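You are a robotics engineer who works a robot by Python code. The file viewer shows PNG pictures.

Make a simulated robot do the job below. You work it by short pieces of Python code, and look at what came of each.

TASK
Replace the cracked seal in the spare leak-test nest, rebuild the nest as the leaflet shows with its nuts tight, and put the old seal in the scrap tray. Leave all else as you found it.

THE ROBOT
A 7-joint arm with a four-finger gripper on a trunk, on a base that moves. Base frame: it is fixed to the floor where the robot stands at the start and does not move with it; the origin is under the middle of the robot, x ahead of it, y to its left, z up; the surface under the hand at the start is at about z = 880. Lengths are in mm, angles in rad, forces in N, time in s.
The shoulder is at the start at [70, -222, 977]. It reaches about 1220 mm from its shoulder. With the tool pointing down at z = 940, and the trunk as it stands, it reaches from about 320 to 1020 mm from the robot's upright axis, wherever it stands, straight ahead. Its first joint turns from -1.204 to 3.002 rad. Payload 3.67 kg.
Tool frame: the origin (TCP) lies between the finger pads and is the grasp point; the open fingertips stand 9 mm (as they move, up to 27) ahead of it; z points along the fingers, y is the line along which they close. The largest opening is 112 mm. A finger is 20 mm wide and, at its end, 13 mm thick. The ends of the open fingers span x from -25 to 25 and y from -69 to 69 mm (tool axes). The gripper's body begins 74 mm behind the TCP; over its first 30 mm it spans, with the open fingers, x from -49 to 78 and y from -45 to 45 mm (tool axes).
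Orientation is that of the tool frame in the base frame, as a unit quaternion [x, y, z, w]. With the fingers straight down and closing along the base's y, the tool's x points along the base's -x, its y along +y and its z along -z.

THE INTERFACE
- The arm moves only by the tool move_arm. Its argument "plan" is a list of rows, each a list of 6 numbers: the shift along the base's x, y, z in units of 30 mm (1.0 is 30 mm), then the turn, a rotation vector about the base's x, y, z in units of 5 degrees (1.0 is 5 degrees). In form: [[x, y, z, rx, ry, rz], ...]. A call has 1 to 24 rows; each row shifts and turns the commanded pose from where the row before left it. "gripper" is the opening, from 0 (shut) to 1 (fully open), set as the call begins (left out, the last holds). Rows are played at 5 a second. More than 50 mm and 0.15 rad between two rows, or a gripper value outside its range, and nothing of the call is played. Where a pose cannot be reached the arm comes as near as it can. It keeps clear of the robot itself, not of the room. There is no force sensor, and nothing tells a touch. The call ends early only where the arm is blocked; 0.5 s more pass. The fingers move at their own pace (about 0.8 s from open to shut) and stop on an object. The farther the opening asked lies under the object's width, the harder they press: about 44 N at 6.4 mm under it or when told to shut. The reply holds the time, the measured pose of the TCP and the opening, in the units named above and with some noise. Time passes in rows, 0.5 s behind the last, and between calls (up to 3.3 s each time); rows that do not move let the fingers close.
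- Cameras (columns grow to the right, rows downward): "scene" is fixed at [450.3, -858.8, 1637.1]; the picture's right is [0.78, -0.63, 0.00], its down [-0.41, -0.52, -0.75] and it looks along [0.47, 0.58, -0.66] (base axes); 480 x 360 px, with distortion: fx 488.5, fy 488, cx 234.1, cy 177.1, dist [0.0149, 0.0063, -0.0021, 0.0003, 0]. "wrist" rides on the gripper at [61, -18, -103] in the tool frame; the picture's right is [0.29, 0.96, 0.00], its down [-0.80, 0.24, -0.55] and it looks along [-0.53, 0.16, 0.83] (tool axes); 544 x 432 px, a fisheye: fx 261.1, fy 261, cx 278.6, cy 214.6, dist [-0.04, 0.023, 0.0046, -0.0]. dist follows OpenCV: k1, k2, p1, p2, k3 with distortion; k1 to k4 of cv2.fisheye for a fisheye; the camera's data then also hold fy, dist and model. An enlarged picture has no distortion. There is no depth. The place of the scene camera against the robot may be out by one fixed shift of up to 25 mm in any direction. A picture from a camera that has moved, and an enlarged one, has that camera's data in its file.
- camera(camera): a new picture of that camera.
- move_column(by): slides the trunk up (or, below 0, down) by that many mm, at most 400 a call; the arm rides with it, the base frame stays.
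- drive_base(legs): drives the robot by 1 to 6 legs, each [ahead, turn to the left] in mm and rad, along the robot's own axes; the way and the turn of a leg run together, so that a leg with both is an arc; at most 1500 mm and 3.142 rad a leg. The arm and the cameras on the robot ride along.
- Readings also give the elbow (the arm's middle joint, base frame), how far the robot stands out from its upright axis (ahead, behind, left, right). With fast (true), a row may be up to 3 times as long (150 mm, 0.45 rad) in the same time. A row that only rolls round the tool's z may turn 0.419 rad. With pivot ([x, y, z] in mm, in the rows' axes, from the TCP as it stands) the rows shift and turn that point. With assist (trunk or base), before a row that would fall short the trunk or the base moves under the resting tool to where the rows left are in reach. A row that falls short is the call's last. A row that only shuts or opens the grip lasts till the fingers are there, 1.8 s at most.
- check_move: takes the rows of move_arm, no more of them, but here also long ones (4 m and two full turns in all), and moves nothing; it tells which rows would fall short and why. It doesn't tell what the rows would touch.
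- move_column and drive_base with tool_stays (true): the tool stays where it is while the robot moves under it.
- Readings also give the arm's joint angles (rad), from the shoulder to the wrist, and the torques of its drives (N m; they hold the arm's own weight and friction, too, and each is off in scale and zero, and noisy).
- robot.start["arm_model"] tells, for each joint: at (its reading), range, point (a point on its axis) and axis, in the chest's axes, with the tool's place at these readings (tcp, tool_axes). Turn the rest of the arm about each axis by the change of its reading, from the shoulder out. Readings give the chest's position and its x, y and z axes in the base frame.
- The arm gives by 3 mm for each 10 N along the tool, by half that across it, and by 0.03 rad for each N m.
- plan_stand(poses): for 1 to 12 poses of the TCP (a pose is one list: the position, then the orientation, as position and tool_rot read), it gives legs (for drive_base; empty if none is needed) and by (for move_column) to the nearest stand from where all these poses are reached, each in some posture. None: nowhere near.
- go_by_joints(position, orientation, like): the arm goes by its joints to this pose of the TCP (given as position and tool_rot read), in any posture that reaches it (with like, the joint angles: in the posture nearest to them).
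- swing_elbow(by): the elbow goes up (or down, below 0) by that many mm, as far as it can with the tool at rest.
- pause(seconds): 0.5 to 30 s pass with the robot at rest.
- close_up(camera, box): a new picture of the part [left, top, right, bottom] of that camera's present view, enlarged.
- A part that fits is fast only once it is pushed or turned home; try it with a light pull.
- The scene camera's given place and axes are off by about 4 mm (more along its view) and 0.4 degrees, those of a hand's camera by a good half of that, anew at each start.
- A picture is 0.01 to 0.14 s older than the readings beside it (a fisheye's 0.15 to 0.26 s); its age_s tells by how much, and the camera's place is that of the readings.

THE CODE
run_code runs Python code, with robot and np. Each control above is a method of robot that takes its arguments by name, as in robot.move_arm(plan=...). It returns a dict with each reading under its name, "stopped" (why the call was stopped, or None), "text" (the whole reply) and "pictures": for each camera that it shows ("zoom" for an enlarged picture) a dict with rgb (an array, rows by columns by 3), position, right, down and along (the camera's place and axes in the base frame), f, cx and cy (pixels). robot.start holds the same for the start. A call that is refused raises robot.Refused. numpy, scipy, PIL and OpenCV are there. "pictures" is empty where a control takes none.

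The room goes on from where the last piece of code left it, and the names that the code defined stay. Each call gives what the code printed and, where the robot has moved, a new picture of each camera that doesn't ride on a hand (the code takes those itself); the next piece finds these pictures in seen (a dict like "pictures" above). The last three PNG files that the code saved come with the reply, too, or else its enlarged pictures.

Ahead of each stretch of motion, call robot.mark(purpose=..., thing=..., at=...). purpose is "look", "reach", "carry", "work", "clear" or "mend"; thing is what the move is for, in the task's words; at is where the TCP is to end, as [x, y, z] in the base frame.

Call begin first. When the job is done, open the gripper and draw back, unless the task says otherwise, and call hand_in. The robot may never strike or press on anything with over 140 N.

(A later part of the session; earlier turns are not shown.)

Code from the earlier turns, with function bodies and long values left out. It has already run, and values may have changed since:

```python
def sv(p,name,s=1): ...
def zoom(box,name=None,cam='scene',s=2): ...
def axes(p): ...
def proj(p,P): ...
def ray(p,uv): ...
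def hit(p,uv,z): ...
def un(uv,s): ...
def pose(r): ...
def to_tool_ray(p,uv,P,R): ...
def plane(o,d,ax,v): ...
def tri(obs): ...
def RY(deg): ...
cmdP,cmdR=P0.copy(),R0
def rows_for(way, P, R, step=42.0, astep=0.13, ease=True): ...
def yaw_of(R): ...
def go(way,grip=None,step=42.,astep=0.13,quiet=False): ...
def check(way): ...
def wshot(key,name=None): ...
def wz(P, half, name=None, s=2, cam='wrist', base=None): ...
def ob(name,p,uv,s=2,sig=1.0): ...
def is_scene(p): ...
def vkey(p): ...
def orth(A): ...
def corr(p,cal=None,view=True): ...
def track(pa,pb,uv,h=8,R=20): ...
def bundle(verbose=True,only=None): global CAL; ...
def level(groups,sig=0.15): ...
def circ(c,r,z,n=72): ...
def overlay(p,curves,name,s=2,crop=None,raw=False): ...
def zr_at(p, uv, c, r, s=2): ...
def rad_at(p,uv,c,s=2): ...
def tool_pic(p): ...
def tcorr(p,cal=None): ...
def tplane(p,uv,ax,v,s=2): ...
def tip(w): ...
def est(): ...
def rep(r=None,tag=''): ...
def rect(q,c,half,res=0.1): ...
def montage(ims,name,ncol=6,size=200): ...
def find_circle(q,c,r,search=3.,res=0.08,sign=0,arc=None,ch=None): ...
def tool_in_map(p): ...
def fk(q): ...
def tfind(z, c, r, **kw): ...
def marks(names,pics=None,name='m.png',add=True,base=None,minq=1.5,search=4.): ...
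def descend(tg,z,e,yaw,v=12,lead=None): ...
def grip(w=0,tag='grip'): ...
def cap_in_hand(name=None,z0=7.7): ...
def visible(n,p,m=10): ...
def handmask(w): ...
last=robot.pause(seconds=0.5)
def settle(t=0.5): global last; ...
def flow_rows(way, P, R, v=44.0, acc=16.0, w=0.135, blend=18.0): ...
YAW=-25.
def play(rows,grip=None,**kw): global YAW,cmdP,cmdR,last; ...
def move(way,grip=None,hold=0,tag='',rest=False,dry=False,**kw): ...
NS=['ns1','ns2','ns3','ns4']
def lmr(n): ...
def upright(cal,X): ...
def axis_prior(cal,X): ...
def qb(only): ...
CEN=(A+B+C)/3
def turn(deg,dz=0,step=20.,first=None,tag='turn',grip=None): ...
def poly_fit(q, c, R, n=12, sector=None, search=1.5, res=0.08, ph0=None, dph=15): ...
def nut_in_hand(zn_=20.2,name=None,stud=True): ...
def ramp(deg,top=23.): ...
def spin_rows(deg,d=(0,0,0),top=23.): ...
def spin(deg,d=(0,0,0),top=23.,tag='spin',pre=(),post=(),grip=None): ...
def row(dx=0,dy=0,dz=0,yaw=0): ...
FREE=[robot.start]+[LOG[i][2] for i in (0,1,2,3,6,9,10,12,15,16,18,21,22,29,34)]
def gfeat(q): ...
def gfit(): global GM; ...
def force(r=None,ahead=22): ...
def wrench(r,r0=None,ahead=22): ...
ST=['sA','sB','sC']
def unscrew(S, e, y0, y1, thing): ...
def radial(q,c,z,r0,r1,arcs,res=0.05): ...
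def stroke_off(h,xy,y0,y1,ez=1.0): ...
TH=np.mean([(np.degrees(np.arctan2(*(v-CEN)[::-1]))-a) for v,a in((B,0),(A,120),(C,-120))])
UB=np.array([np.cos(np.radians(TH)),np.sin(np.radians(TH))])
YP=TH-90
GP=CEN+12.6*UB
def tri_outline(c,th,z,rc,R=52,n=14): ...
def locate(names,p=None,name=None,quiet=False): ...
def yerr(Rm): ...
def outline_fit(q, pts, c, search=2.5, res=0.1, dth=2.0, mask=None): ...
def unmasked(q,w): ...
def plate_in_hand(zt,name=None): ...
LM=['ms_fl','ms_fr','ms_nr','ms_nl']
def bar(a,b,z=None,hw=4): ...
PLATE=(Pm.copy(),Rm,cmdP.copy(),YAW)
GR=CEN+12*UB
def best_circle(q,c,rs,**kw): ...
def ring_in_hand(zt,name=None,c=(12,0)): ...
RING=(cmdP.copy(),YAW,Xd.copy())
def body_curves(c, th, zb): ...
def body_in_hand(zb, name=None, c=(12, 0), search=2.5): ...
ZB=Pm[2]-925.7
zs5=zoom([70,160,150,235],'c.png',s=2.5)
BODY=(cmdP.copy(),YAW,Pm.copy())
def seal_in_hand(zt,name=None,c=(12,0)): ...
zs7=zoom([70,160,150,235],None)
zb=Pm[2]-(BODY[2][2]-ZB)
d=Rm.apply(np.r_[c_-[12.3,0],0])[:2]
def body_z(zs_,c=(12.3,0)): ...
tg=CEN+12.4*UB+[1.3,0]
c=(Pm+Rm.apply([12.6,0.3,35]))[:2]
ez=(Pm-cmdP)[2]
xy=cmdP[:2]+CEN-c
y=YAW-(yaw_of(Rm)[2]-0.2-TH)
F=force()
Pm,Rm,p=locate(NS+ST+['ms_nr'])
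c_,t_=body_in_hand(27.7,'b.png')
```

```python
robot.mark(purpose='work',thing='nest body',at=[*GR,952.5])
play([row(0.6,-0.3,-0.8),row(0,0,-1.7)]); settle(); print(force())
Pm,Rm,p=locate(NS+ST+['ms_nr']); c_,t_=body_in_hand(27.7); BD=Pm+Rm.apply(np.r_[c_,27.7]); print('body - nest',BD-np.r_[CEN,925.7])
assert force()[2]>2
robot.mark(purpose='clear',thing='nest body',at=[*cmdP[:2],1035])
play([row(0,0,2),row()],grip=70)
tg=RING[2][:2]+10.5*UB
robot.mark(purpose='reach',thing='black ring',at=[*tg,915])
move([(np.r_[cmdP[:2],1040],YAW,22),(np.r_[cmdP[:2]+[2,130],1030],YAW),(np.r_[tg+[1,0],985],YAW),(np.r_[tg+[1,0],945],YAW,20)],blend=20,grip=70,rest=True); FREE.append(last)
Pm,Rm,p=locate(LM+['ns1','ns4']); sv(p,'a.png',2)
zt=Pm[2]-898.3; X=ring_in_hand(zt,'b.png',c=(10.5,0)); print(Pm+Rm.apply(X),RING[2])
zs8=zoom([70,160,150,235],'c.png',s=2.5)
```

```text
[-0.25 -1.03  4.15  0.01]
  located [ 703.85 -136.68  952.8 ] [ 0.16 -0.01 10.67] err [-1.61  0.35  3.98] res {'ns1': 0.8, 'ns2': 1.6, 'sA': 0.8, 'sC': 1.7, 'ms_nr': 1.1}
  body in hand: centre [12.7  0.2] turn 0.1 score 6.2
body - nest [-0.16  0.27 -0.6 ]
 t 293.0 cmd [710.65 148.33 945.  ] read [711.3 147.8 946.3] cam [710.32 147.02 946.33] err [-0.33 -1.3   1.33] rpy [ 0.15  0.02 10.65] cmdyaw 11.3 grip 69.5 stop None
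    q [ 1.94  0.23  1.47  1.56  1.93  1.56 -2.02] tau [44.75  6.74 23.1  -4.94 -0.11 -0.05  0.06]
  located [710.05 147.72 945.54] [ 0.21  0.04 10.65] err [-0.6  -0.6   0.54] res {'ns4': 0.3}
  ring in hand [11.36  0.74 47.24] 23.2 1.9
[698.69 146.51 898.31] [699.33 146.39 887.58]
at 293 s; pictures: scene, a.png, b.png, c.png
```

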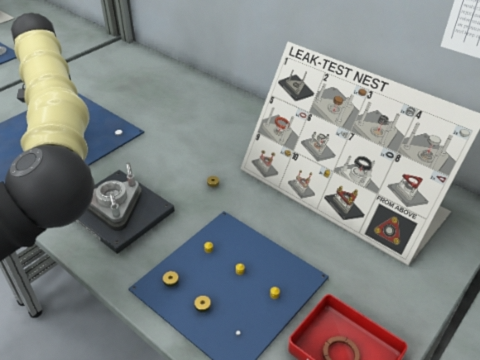

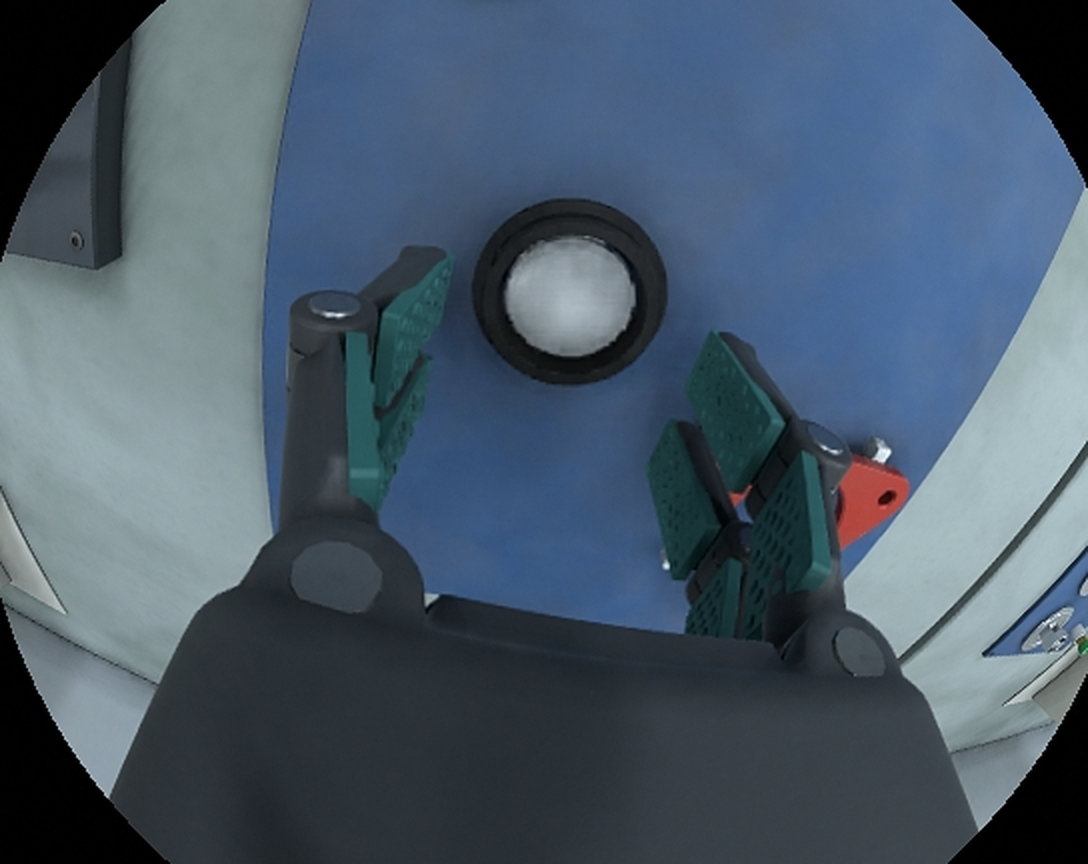

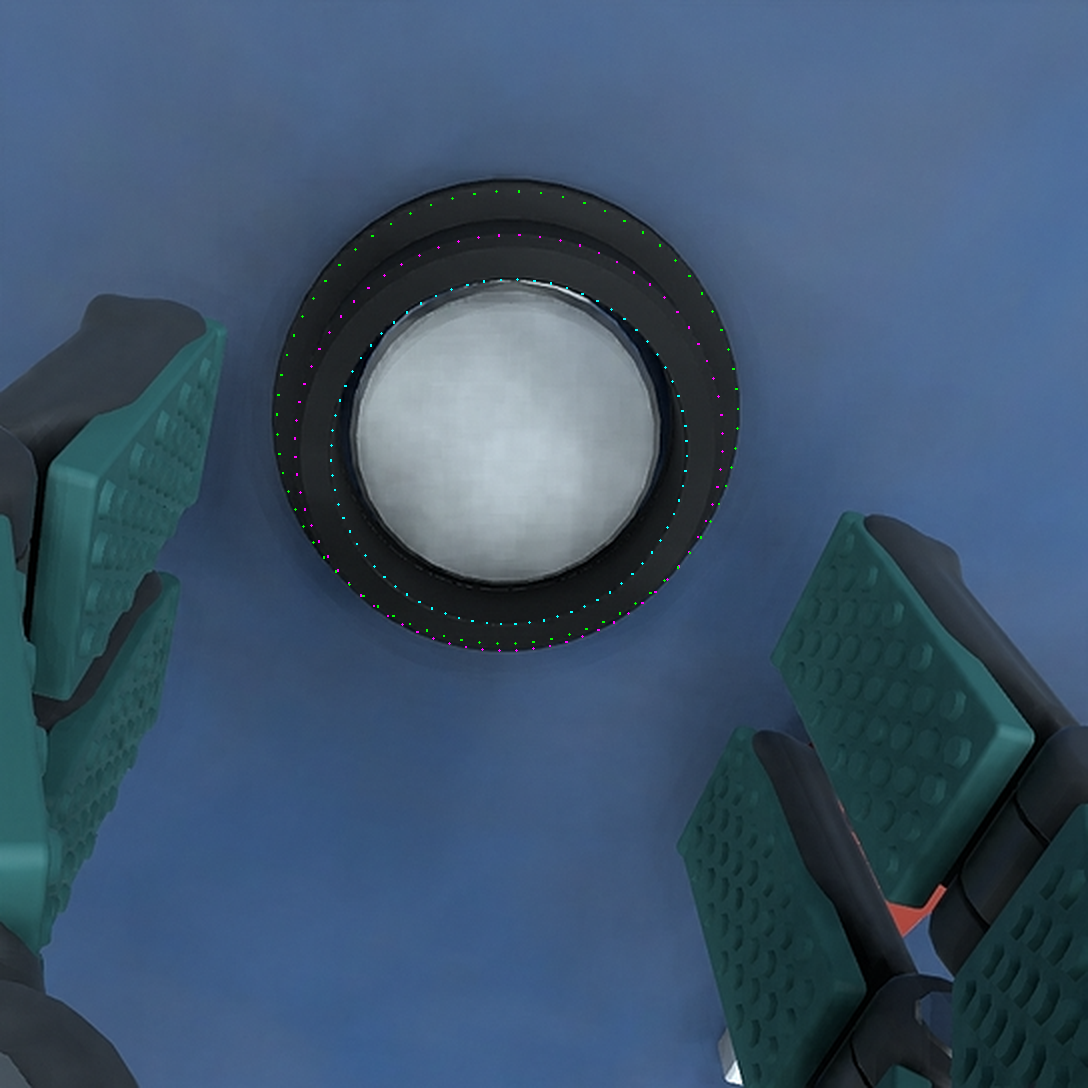

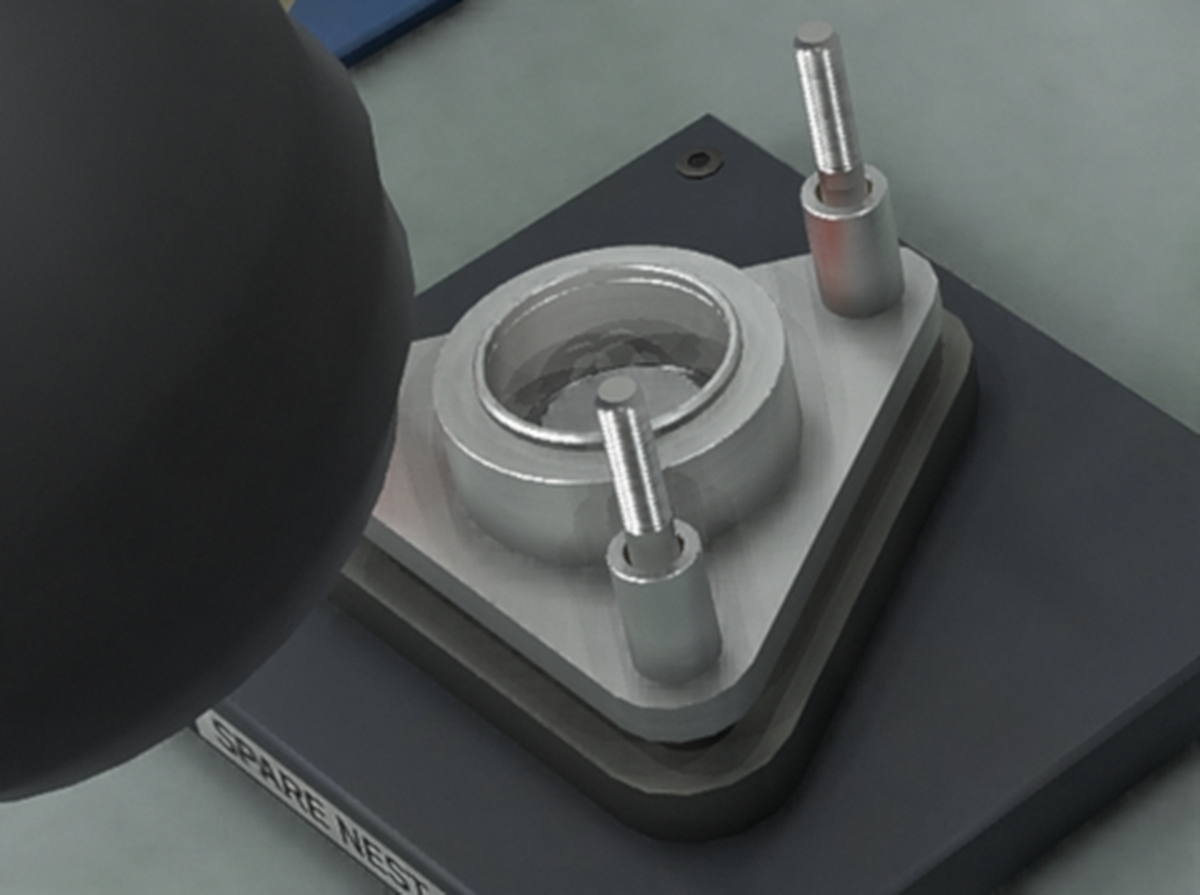

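```python
d=Rm.apply(np.r_[X[:2]-[11,0.3],0])[:2]; xy=cmdP[:2]+d
move([(np.r_[xy,936],YAW,9),(np.r_[xy,915.7],YAW,7)],blend=3); print(force())
grip(51.5); ZRG=18.3; X=ring_in_hand(ZRG,c=(11,0))
robot.mark(purpose='carry',thing='black ring',at=[*(CEN+11*UB),978])
move([(cmdP+[0,0,12],YAW,4)]); X2=ring_in_hand(ZRG,c=(11,0)); assert np.linalg.norm(X2-X)<1
tg=CEN+X[0]*UB+[1.2,0]
move([(np.r_[cmdP[:2],985],YAW,26),(np.r_[cmdP[:2]+[-2,-130],1042],YAW),(np.r_[tg,1044],YAW,28),(np.r_[tg,1015],YAW,16),(np.r_[tg,986],YAW,10)],blend=16,v=36,acc=10,rest=True); print(force()); FREE.append(last)
Pm,Rm,p=locate(NS+ST+['ms_nr']); X=ring_in_hand(ZRG,'b.png',c=(11,0)); print('ring - body',(Pm+Rm.apply(X))[:2]-BD[:2])
z=zoom([190,80,390,280],None,'wrist'); overlay(z,[circ(BD,21.8,948.3),circ(BD,20,948),circ(BD,29,946.3)],'a.png',2)
```

```text
t 294.5 cmd [710.22 148.69 915.7 ] read [709.1 149.2 918.1] cam [708.42 149.48 917.53] err [-1.8   0.79  1.83] rpy [ 0.2  -0.06 10.69] cmdyaw 11.3 grip 69.5 stop None
    q [ 1.92  0.23  1.45  1.58  1.91  1.53 -2.01] tau [44.35  6.36 22.98 -4.37  0.   -0.17 -0.06]
[-0.2  -0.16  0.29 -0.07]
grip width 54.5 wrench [0.   0.08 0.6  0.03]
  ring in hand [10.66  0.38 18.3 ] 23.2 2.0
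 t 296.6 cmd [710.22 148.69 927.7 ] read [710.4 149.3 929.7] cam [709.67 150.45 930.82] err [-0.55  1.76  3.12] rpy [ 0.12 -0.08 10.7 ] cmdyaw 11.3 grip 54.5 stop None
    q [ 1.93  0.23  1.46  1.57  1.92  1.54 -2.02] tau [44.83  6.02 23.71 -5.19 -0.04  0.05  0.09]
  ring in hand [10.74  0.1  18.3 ] 23 2.6
 t 301.0 cmd [ 703.16 -137.06  986.  ] read [ 702.7 -136.7  987.9] cam [ 702.05 -136.95  986.93] err [-1.11  0.11  0.93] rpy [ 0.14  0.02 10.59] cmdyaw 11.3 grip 54.5 stop None
    q [ 2.    0.73  1.47  1.8   1.92  1.68 -2.25] tau [39.27 -2.09 22.79 -4.42 -0.07 -0.12  0.09]
[-0.25  0.05 -0.12  0.07]
  located [ 701.74 -136.94  987.29] [ 0.11 -0.   10.64] err [-1.42  0.12  1.29] res {'ns1': 0.5, 'ns2': 1.6, 'sA': 0.7, 'sB': 0.6, 'sC': 1.1, 'ms_nr': 1.1}
  ring in hand [10.78  0.26 18.3 ] 23.2 2.4
ring - body [-0.23  0.12]
at 301 s; pictures: scene, b.png, a.png
```

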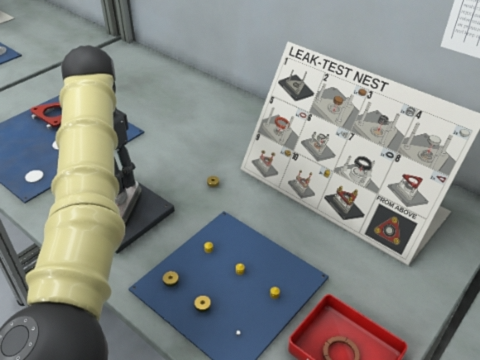

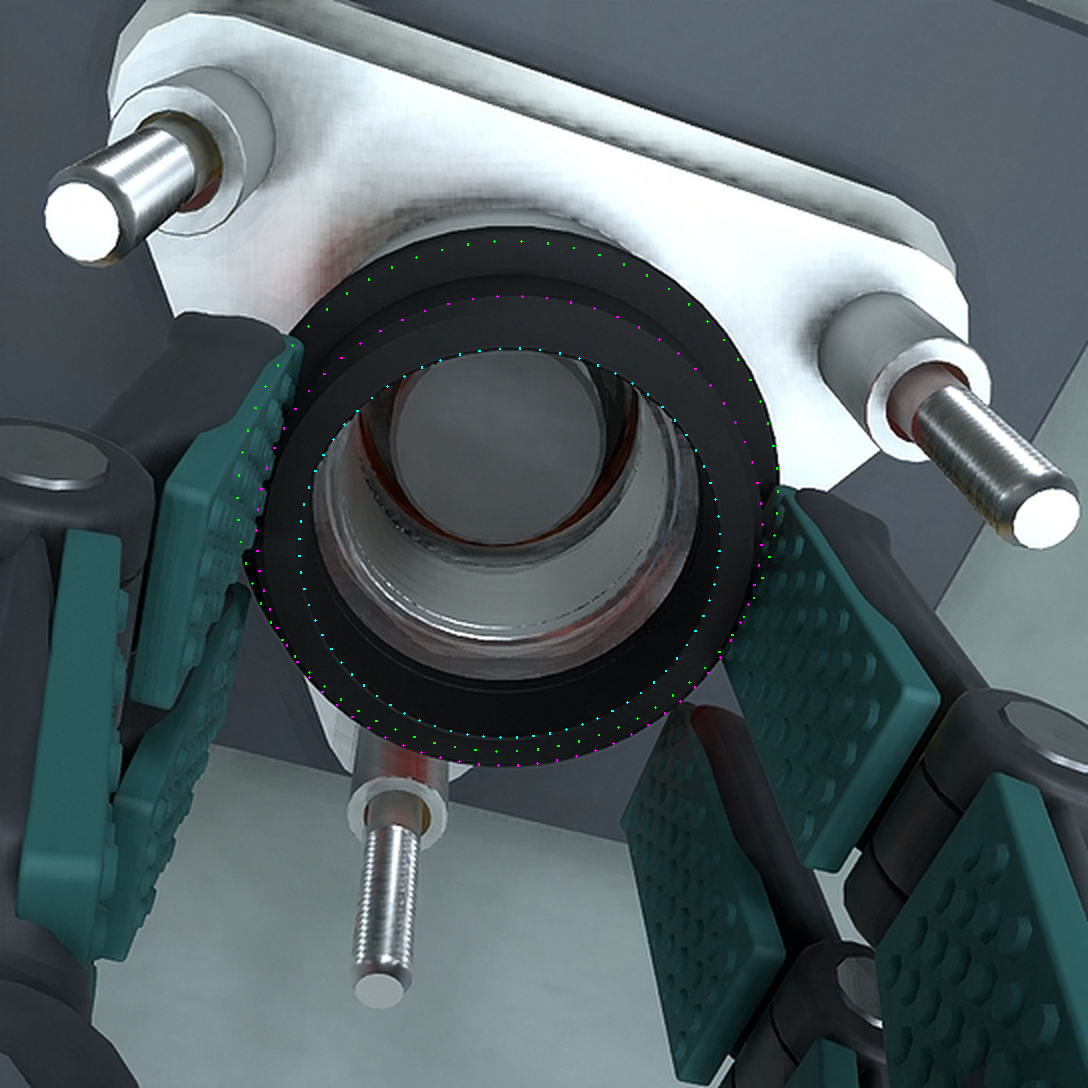

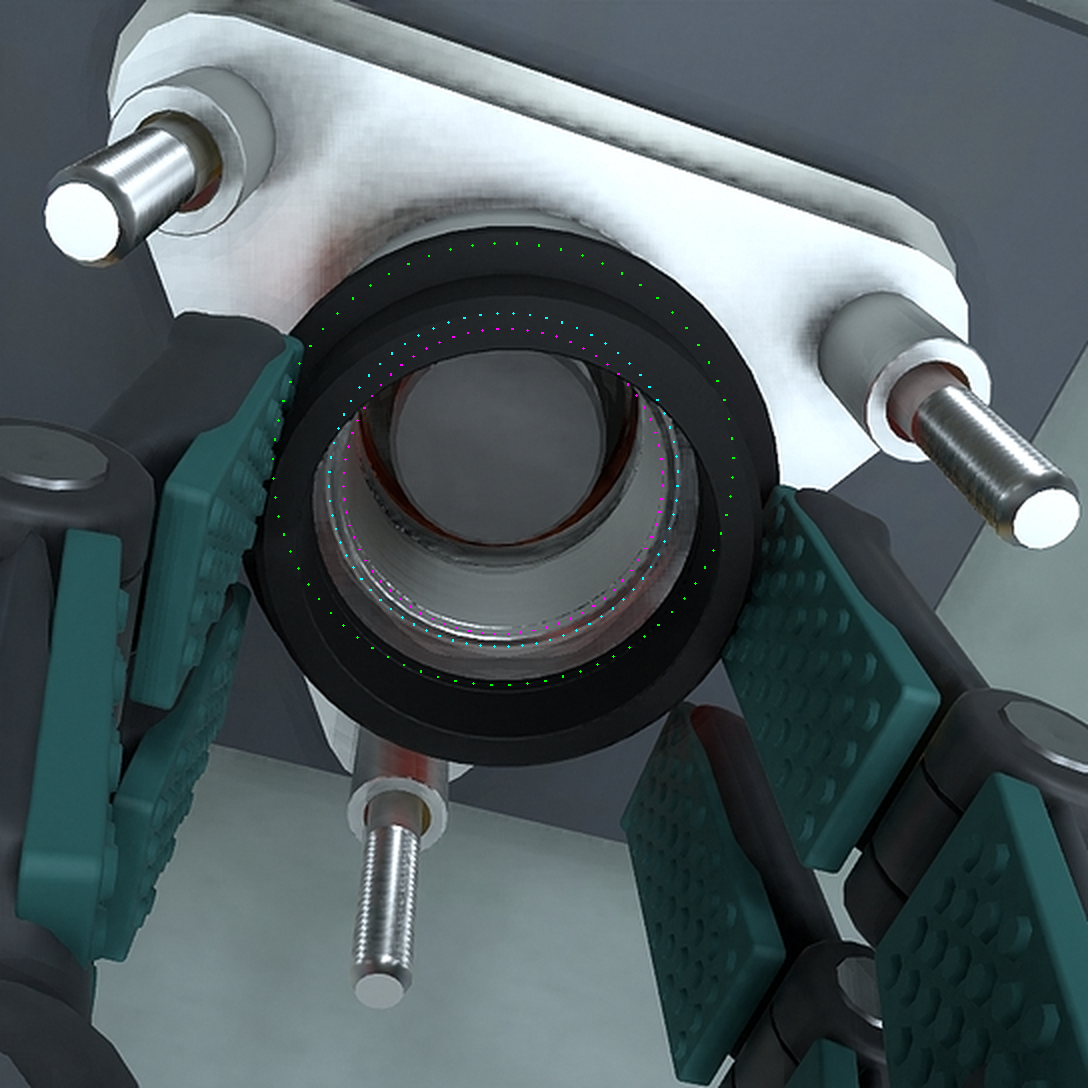

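```python
xy=cmdP[:2]+[0.4,-0.2]; ez=(Pm-cmdP)[2]
move([(np.r_[xy,982-ez],YAW,3),(np.r_[xy,975.3-ez],YAW,2)],blend=1,rest=True); print(force())
Pm,Rm,p=locate(NS+ST+['ms_nr']); X=ring_in_hand(ZRG,'b.png',c=(11,0)); RG=Pm+Rm.apply(X); print('ring - nest',RG[:2]-CEN,'top',RG[2])
```

```text
t 303.0 cmd [ 703.56 -137.26  974.01] read [ 703.6 -137.3  977.7] cam [ 701.88 -137.14  977.63] err [-1.68  0.12  3.62] rpy [ 0.17 -0.07 10.62] cmdyaw 11.3 grip 54.5 stop None
    q [ 1.98  0.73  1.48  1.81  1.91  1.67 -2.24] tau [36.89 -3.49 21.76 -3.79  0.28  0.    0.07]
[ 1.03 -0.43  3.01  0.05]
  located [ 701.76 -136.98  977.12] [ 0.11 -0.06 10.65] err [-1.79  0.28  3.1 ] res {'ns1': 0.6, 'ns2': 1.5, 'sA': 0.6, 'sB': 0.5, 'sC': 1.7, 'ms_nr': 1.5}
  ring in hand [10.78  0.26 18.3 ] 23.2 2.3
ring - nest [-0.35  0.35] top 958.8061345136935
at 303 s; pictures: scene, b.png
```

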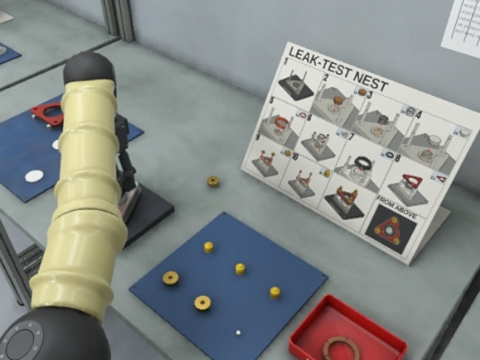

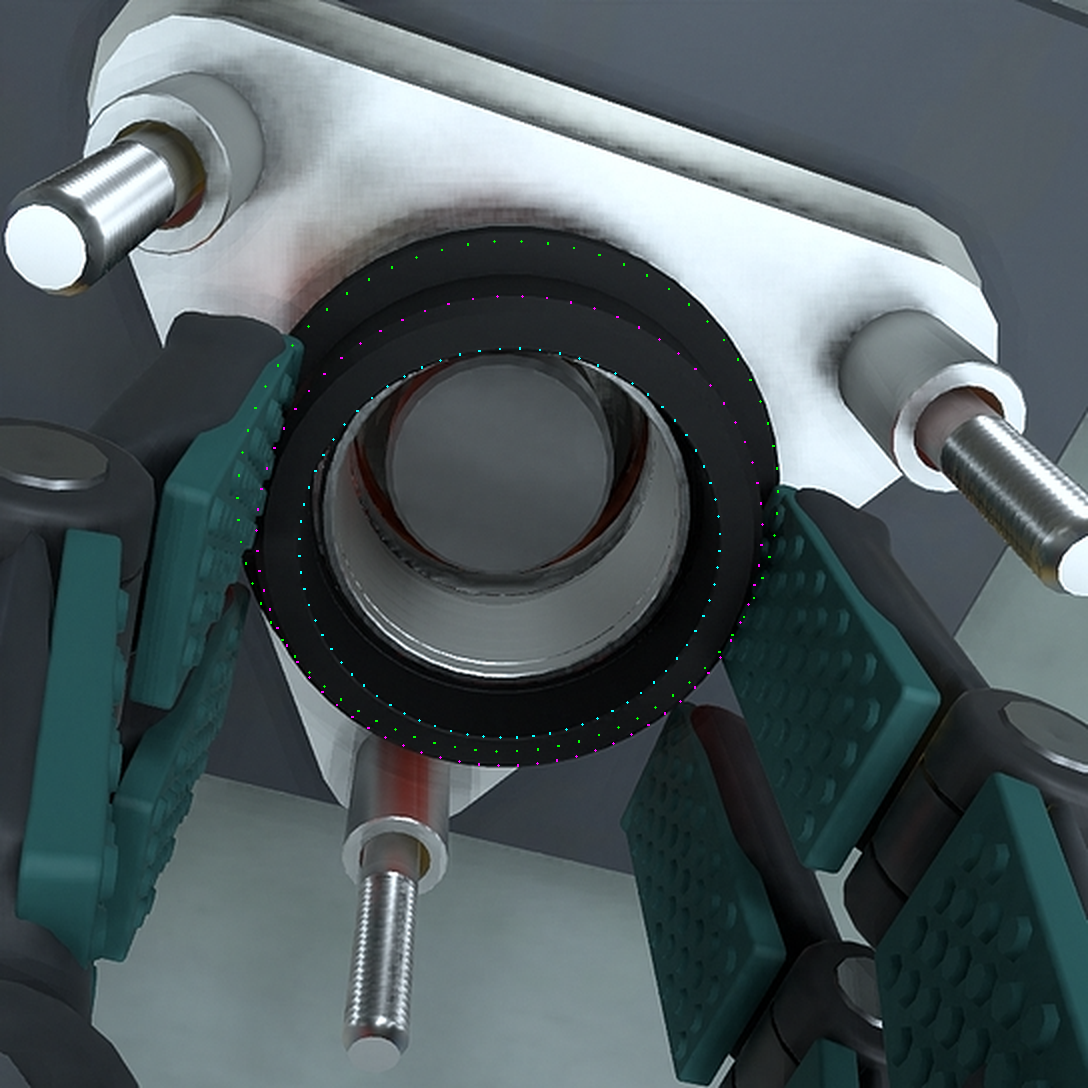

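```python
robot.mark(purpose='clear',thing='black ring',at=[*cmdP[:2],1030])
play([row(0,0,1.5),row()],grip=70)
tg=PLATE[2][:2]
robot.mark(purpose='reach',thing='red plate',at=[*tg,903])
way=[(np.r_[cmdP[:2],1035],YAW,22),(np.r_[cmdP[:2]+[15,110],1030],-12),(np.r_[tg,975],YP),(np.r_[tg,935],YP,20)]
move(way,blend=20,w=0.145,grip=112,rest=True); FREE.append(last)
Pm,Rm,p=locate(LM); sv(p,'a.png',2)
zs9=zoom([70,160,150,235],'c.png',s=2.5)
def plate_z(zs_,c=(0,-12.6),search=3.2):
    z=zoom([150,50,400,290],None,'wrist'); q=tcorr(z); c=np.array(c,float); out=[]
    for zt in zs_:
        holes=[circ(c+52*np.array([np.cos(a),np.sin(a)]),5.6,zt,24) for a in np.radians([90,210,330])]
        x,s,P=outline_fit(q,[tri_outline(c,90,zt,12.8),circ(c,29.3,zt)]+holes,c,mask=unmasked(q,last['grip_width']),search=search,dth=1.5); out.append((round(float(s),2),zt,c+x[:2],round(x[2],2),P))
    best=max(out,key=lambda o:o[0]); overlay(q,[best[4]],'b.png',2,raw=True)
    for o in out: print(o[:4])
    return best
bp=plate_z(Pm[2]-901.3+np.array([-1.5,0,1.5]))
```

```text
t 307.9 cmd [750.94 275.04 935.  ] read [750.  276.9 937. ] cam [747.77 275.37 936.19] err [-3.18  0.33  1.19] rpy [ -0.16   0.14 -79.82] cmdyaw -79.4 grip 112.1 stop None
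    q [ 2.02 -0.06  1.3   1.22  2.09  1.47 -0.56] tau [45.17 12.05 20.14 -7.58 -0.1  -0.02  0.05]
  located [747.26 275.57 936.24] [ -0.22   0.12 -79.75] err [-3.68  0.53  1.24] res {'ms_fl': 0.2, 'ms_nr': 0.3}
(5.98, np.float64(33.440277099853574), array([ -2.8, -11.5]), np.float64(-0.5))
(5.7, np.float64(34.940277099853574), array([ -3.3, -11.8]), np.float64(-0.3))
(5.3, np.float64(36.440277099853574), array([ -3.4, -11.9]), np.float64(-0.4))
at 308 s; pictures: scene, a.png, c.png, b.png
```

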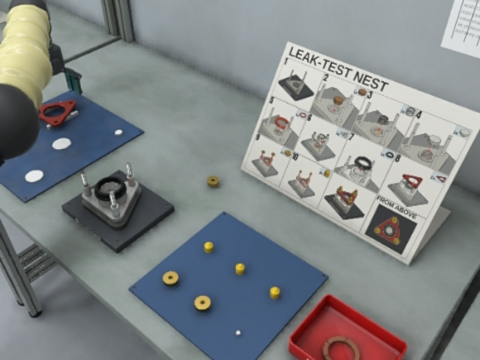

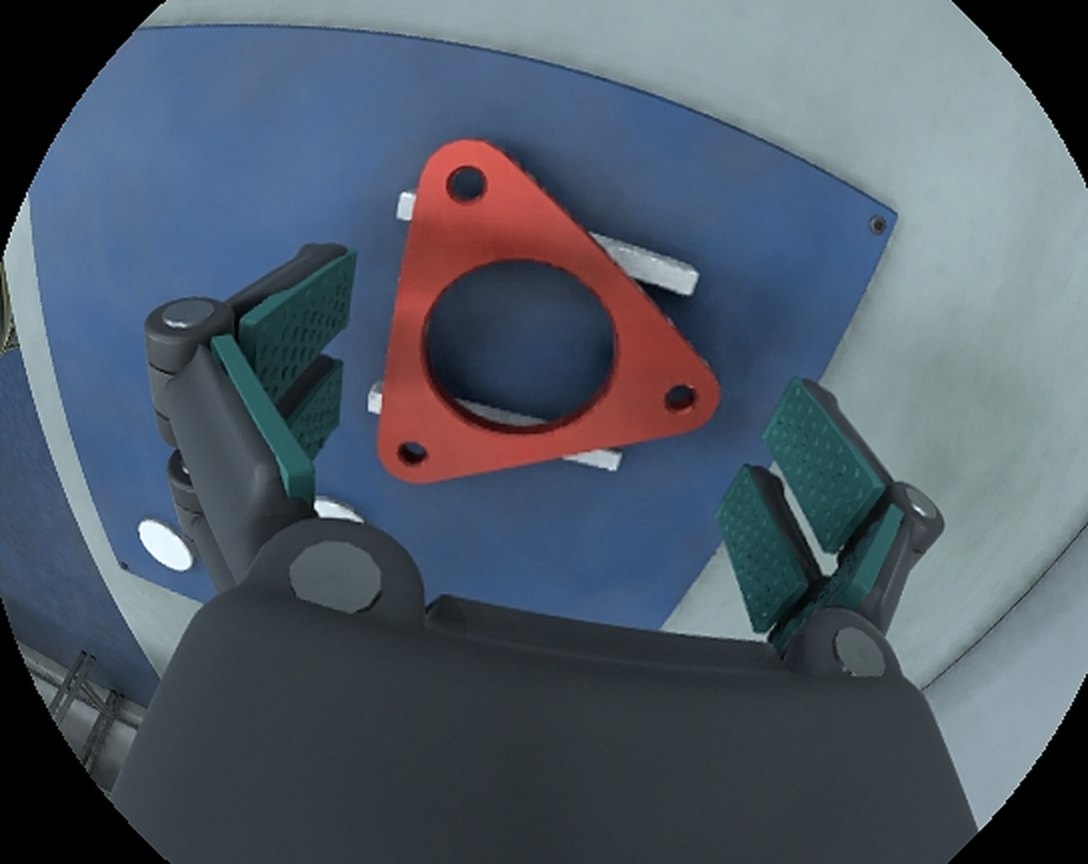

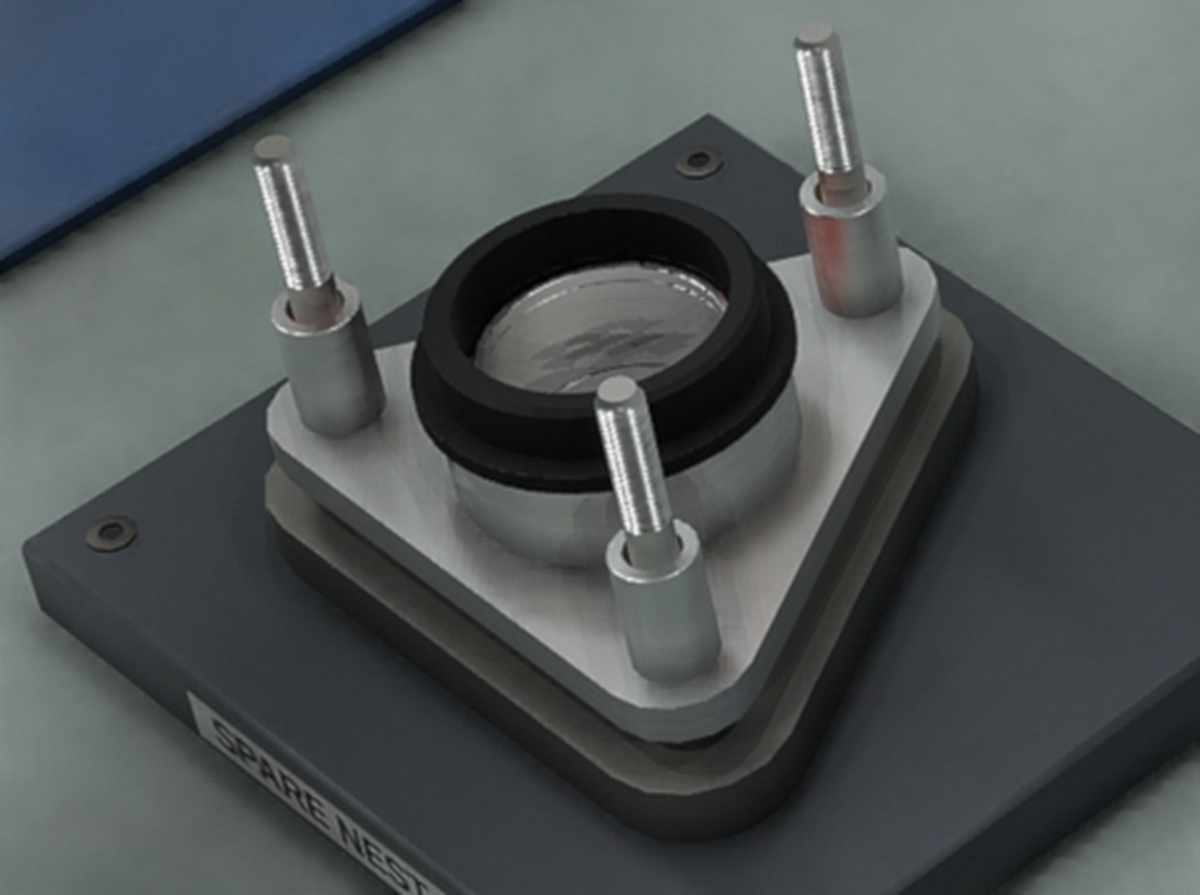

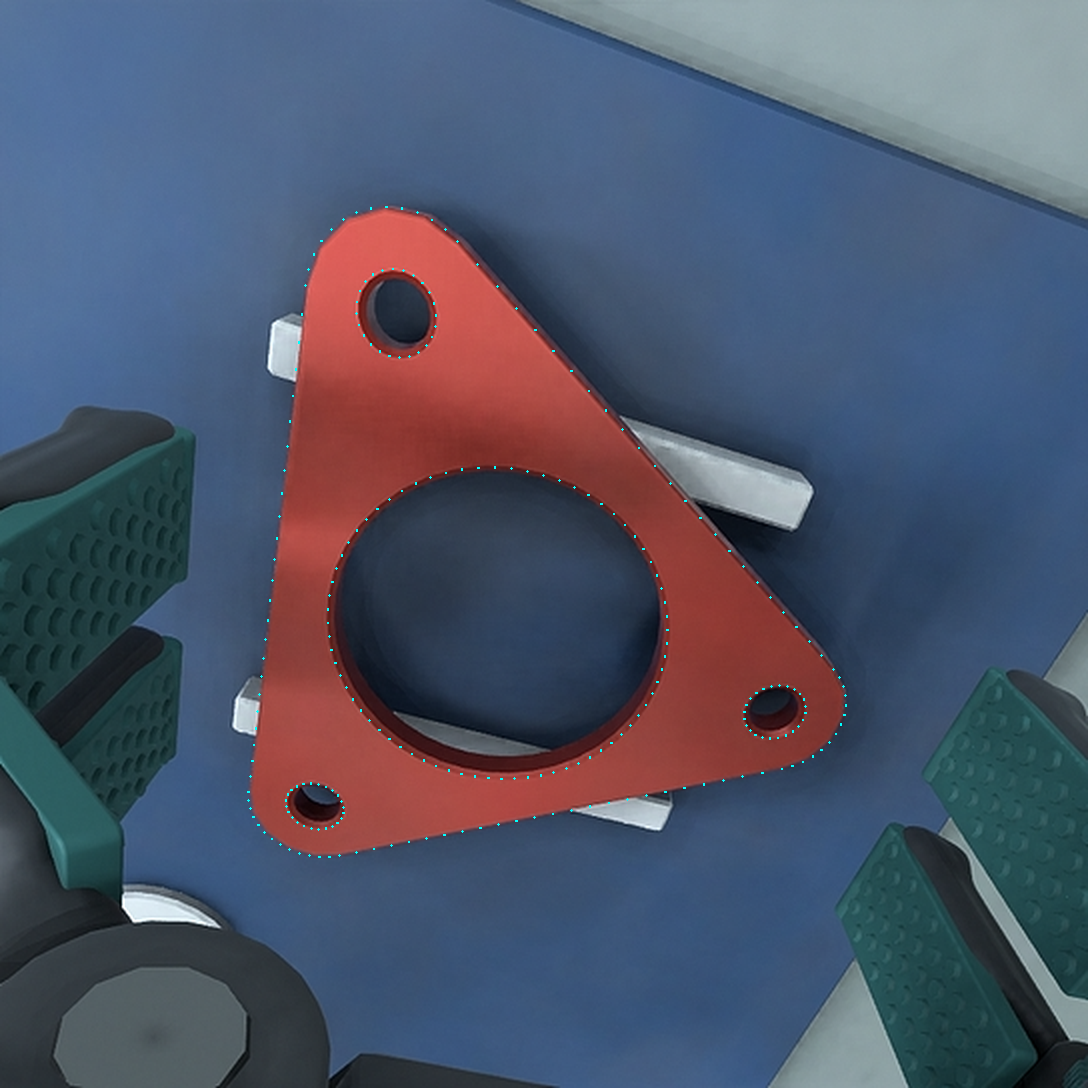

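```python
d=Rm.apply([-3.0+0.5,-11.6+12.3,0])[:2]; xy=cmdP[:2]+d
move([(np.r_[xy,924],YAW+0.4,9),(np.r_[xy,902.6],YAW+0.4,7)],blend=3); print(force())
grip(0); robot.mark(purpose='carry',thing='red plate',at=[*GP,958])
move([(cmdP+[0,0,14],YAW,5)]); print(last['grip_width'])
bp=plate_z([0,1,2,3],c=(-0.5,-12.3),search=2)
tg=CEN+12.1*UB+[1.5,0.5]
move([(np.r_[cmdP[:2],975],YAW,26),(np.r_[tg+[12,130],1025],YAW),(np.r_[tg,1027],YAW,28),(np.r_[tg,1001],YAW,10)],blend=16,v=36,acc=10,rest=True); print(force())
Pm,Rm,p=locate(NS+['ms_nr','ms_fr','rs_fl']); sv(p,'a.png',2)
bp=plate_z([0,1,2,3],c=(-0.5,-12.3),search=2)
```

```text
t 309.2 cmd [752.08 272.7  902.6 ] read [751.6 272.5 902.8] cam [749.98 271.68 902.67] err [-2.09 -1.02  0.07] rpy [ -0.15   0.18 -79.72] cmdyaw -79.0 grip 112.1 stop None
    q [ 1.99 -0.05  1.28  1.25  2.07  1.43 -0.55] tau [45.35 11.37 20.17 -7.51 -0.04 -0.13  0.09]
[-0.37 -0.13  0.03  0.07]
grip width 102.4 wrench [-0.35  0.48  0.54  0.05]
 t 311.1 cmd [752.08 272.7  916.6 ] read [750.9 272.7 918.7] cam [750.53 270.54 917.43] err [-1.54 -2.16  0.83] rpy [  0.25  -0.23 -79.8 ] cmdyaw -79.0 grip 102.4 stop None
    q [ 2.   -0.05  1.29  1.24  2.07  1.45 -0.55] tau [45.32 11.63 20.95 -6.92 -0.05 -0.17  0.1 ]
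102.4
(5.94, 0, array([  0.9, -12. ]), np.float64(-0.1))
(5.73, 1, array([  0.5, -12.4]), np.float64(0.2))
(5.34, 2, array([  0.9, -11.8]), np.float64(-0.8))
(5.1, 3, array([  0.6, -12.2]), np.float64(-0.5))
 t 315.7 cmd [ 704.87 -136.3  1001.  ] read [ 705.1 -135.5 1002.2] cam [ 704.1  -137.71 1003.34] err [-0.77 -1.41  2.34] rpy [  0.1   -0.19 -79.75] cmdyaw -79.0 grip 102.4 stop None
    q [ 2.19  0.69  1.24  1.78  2.04  1.56 -0.73] tau [38.73 -5.06 22.17 -6.45 -0.04 -0.09  0.12]
[ 0.   -0.25 -0.74  0.09]
  dropped ns2 56.4
  dropped ns3 18.6
  located [ 703.63 -136.85 1002.38] [  0.04  -0.3  -79.78] err [-1.24 -0.55  1.38] res {'ns1': 0.4, 'ns4': 0.5, 'ms_fr': 0.9, 'rs_fl': 0.8}
(5.58, 0, array([  0.9, -12. ]), np.float64(-0.1))
(5.5, 1, array([  0.5, -12.4]), np.float64(0.3))
(4.94, 2, array([  0.8, -12.1]), np.float64(-0.5))
(4.77, 3, array([  0.5, -12.2]), np.float64(-0.4))
at 316 s; pictures: scene, a.png, b.png
```

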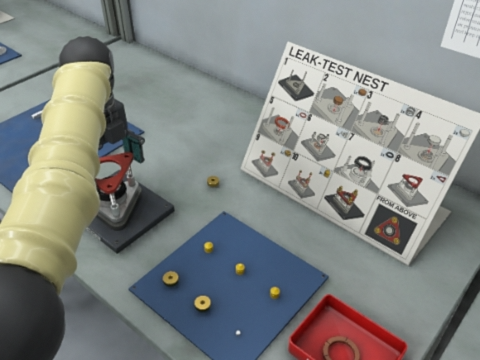

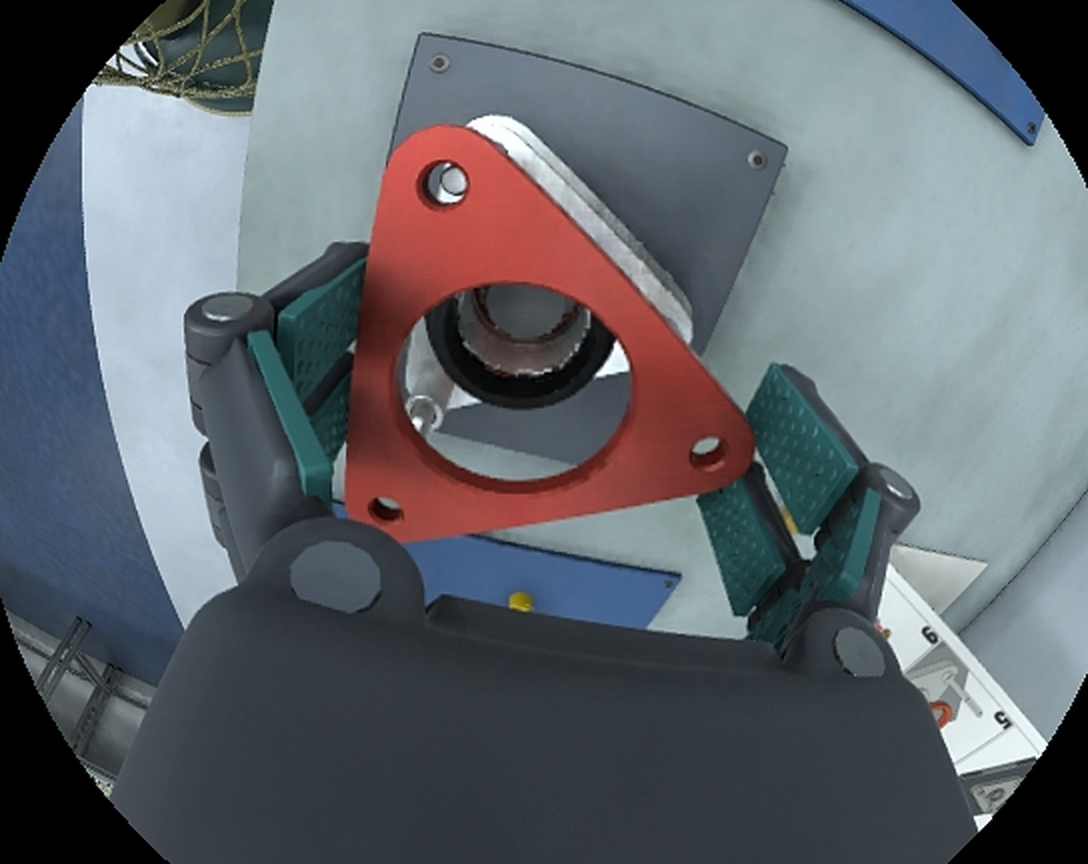

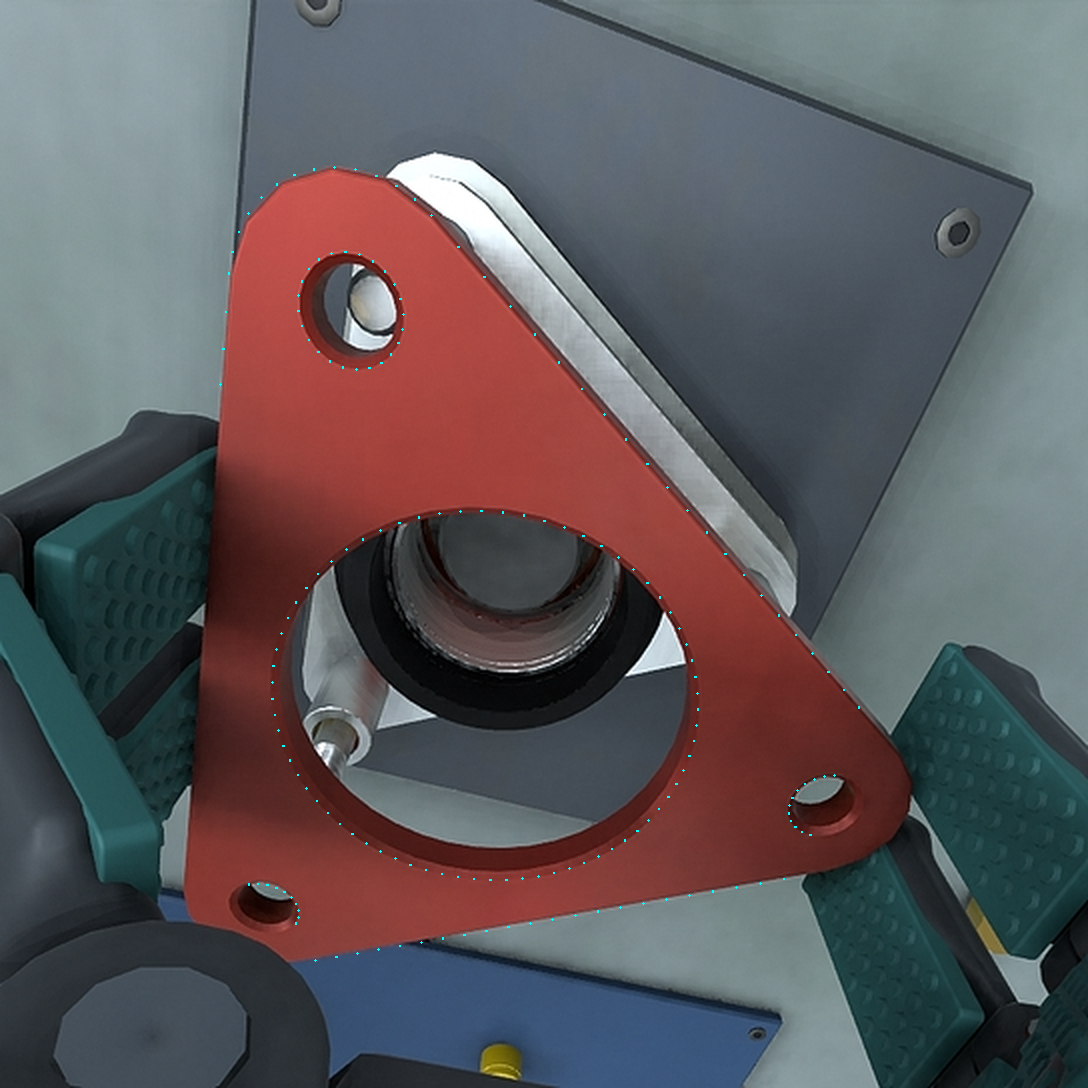

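```python
CP=np.array([0.75,-12.15,3.]); aim=CEN+[-0.2,0.2]
c=(Pm+Rm.apply(CP))[:2]; print(c-aim); ez=(Pm-cmdP)[2]; y=YAW-(yaw_of(Rm)[2]-YP); xy=cmdP[:2]+aim-c
move([(np.r_[xy,996-ez],y,4),(np.r_[xy,985-ez],y,3)],blend=1); F=force(); print(F); assert F[2]<3
move([(np.r_[xy,969-ez],y,5)],rest=True); F=force(); print(F)
Pm,Rm,p=locate(['ns1','ns4','sA','ms_fr']); bp=plate_z([0.4],c=CP[:2],search=1.2); c=(Pm+Rm.apply(np.r_[bp[2],3]))[:2]; print(c-aim)
```

```text
[0.27 0.55]
 t 317.8 cmd [ 704.61 -136.85  983.62] read [ 704.7 -137.1  986.1] cam [ 703.45 -138.53  984.11] err [-1.16 -1.68  0.49] rpy [  0.14  -0.15 -79.36] cmdyaw -78.6 grip 102.4 stop None
    q [ 2.17  0.69  1.24  1.8   2.02  1.54 -0.73] tau [38.57 -5.   23.24 -6.28  0.02 -0.18  0.02]
[ 0.02 -0.66 -1.21 -0.01]
 t 319.5 cmd [ 704.61 -136.85  967.62] read [ 704.  -137.7  967.2] cam [ 702.54 -139.44  967.82] err [-2.07 -2.59  0.2 ] rpy [  0.13  -0.16 -79.36] cmdyaw -78.6 grip 102.4 stop None
    q [ 2.16  0.7   1.22  1.82  2.    1.52 -0.73] tau [38.88 -5.48 23.12 -6.47  0.27 -0.22  0.01]
[ 0.52 -1.21 -1.5  -0.01]
  located [ 702.55 -137.11  967.87] [  0.13  -0.12 -79.45] err [-2.06 -0.26  0.25] res {'ns1': 0.4, 'ns4': 0.4, 'sA': 0.3}
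(5.73, 0.4, array([  0.65, -12.15]), np.float64(0.1))
[-0.79  0.13]
at 319 s; pictures: scene, b.png
```

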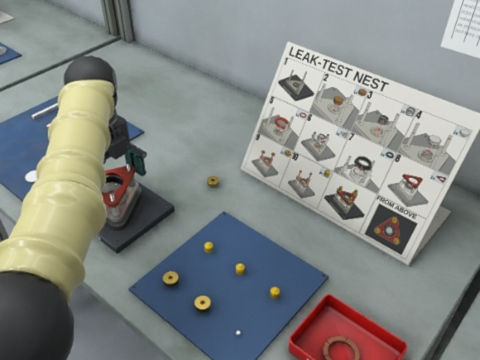

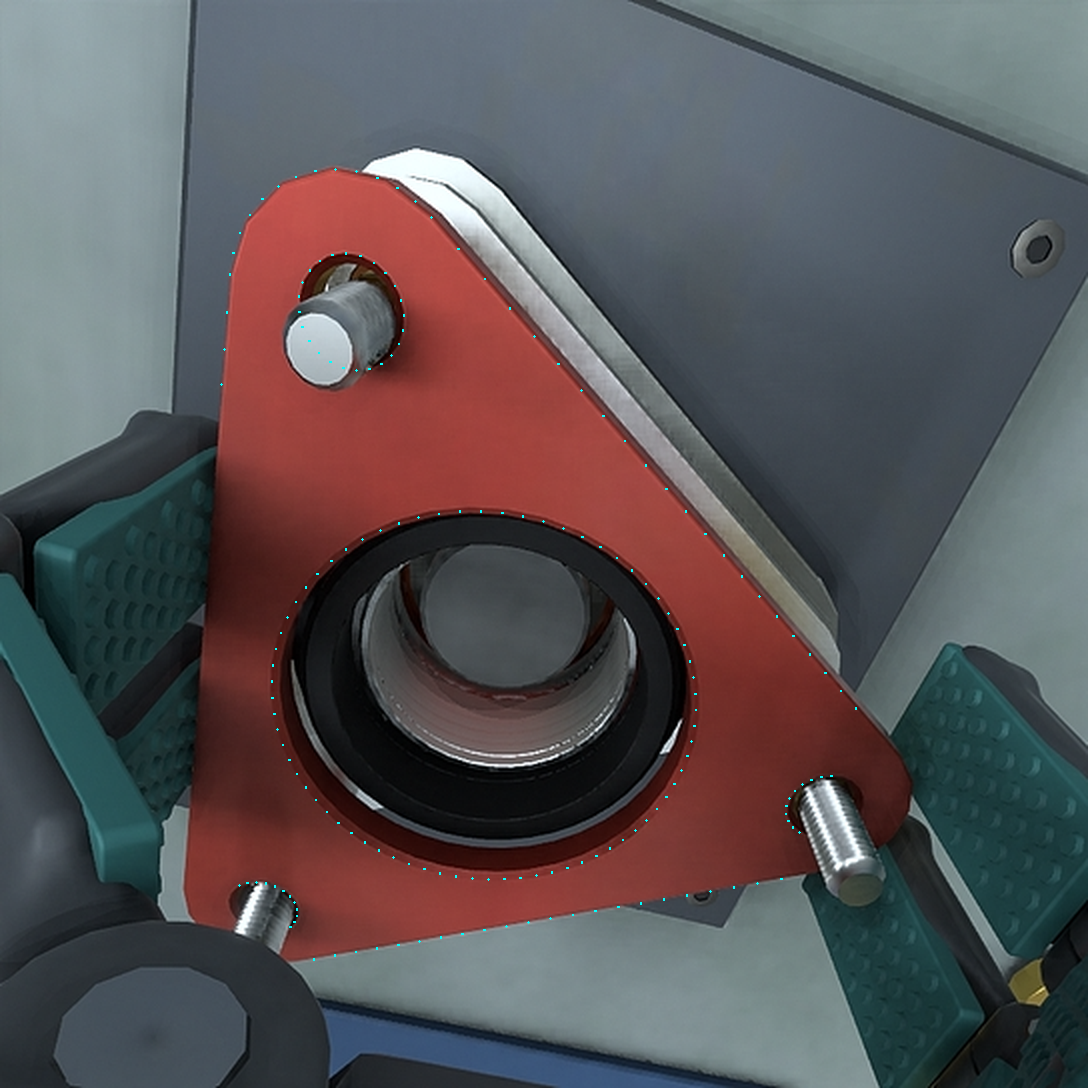

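```python
import inspect
print(cmdP,YAW)
rep()
```

```text
[ 704.61 -136.85  967.62] -78.58463809076626
 t 319.5 cmd [ 704.61 -136.85  967.62] read [ 704.  -137.7  967.2] cam [ 702.54 -139.44  967.82] err [-2.07 -2.59  0.2 ] rpy [  0.13  -0.16 -79.36] cmdyaw -78.6 grip 102.4 stop None
    q [ 2.16  0.7   1.22  1.82  2.    1.52 -0.73] tau [38.88 -5.48 23.12 -6.47  0.27 -0.22  0.01]
at 319 s; pictures: none, as the robot has not moved
```

```python
print(force())
robot.mark(purpose='carry',thing='red plate',at=[703.3,-137.2,957])
move([((705.4,-136.95,963.5),YAW,10),((705.4,-136.95,959.0),YAW,10)],rest=True,blend=2)
print(force())
Pm,Rm,p=locate(NS+ST if False else ST+LM,name=None)
wshot('x','a.png')
b=plate_z([-1,0,0.5,1,2,3,4])
```

```text
[ 0.52 -1.21 -1.5  -0.01]
 t 320.6 cmd [ 705.4  -136.95  959.  ] read [ 705.9 -137.3  960.2] cam [ 704.65 -138.46  960.23] err [-0.75 -1.51  1.23] rpy [  0.2   -0.15 -79.46] cmdyaw -78.6 grip 102.4 stop None
    q [ 2.15  0.7   1.22  1.82  2.    1.51 -0.73] tau [37.48 -6.03 23.85 -5.28  0.54 -0.68 -0.01]
[ 0.64 -3.44  0.15 -0.03]
  located [ 703.69 -137.15  959.79] [  0.19  -0.14 -79.47] err [-1.71 -0.2   0.79] res {'sA': 0.2}
(5.69, -1, array([  1.6, -12.2]), np.float64(0.8))
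(6.44, 0, array([  0.8, -12.1]), np.float64(0.1))
(6.52, 0.5, array([  0.7, -12.1]), np.float64(-0.0))
(6.13, 1, array([  0.5, -12.4]), np.float64(0.2))
(5.95, 2, array([  0.6, -12.4]), np.float64(-0.1))
(5.61, 3, array([  0.4, -12.3]), np.float64(-0.3))
(4.78, 4, array([  0.4, -12.4]), np.float64(-0.4))
at 321 s; pictures: scene, a.png, b.png
```

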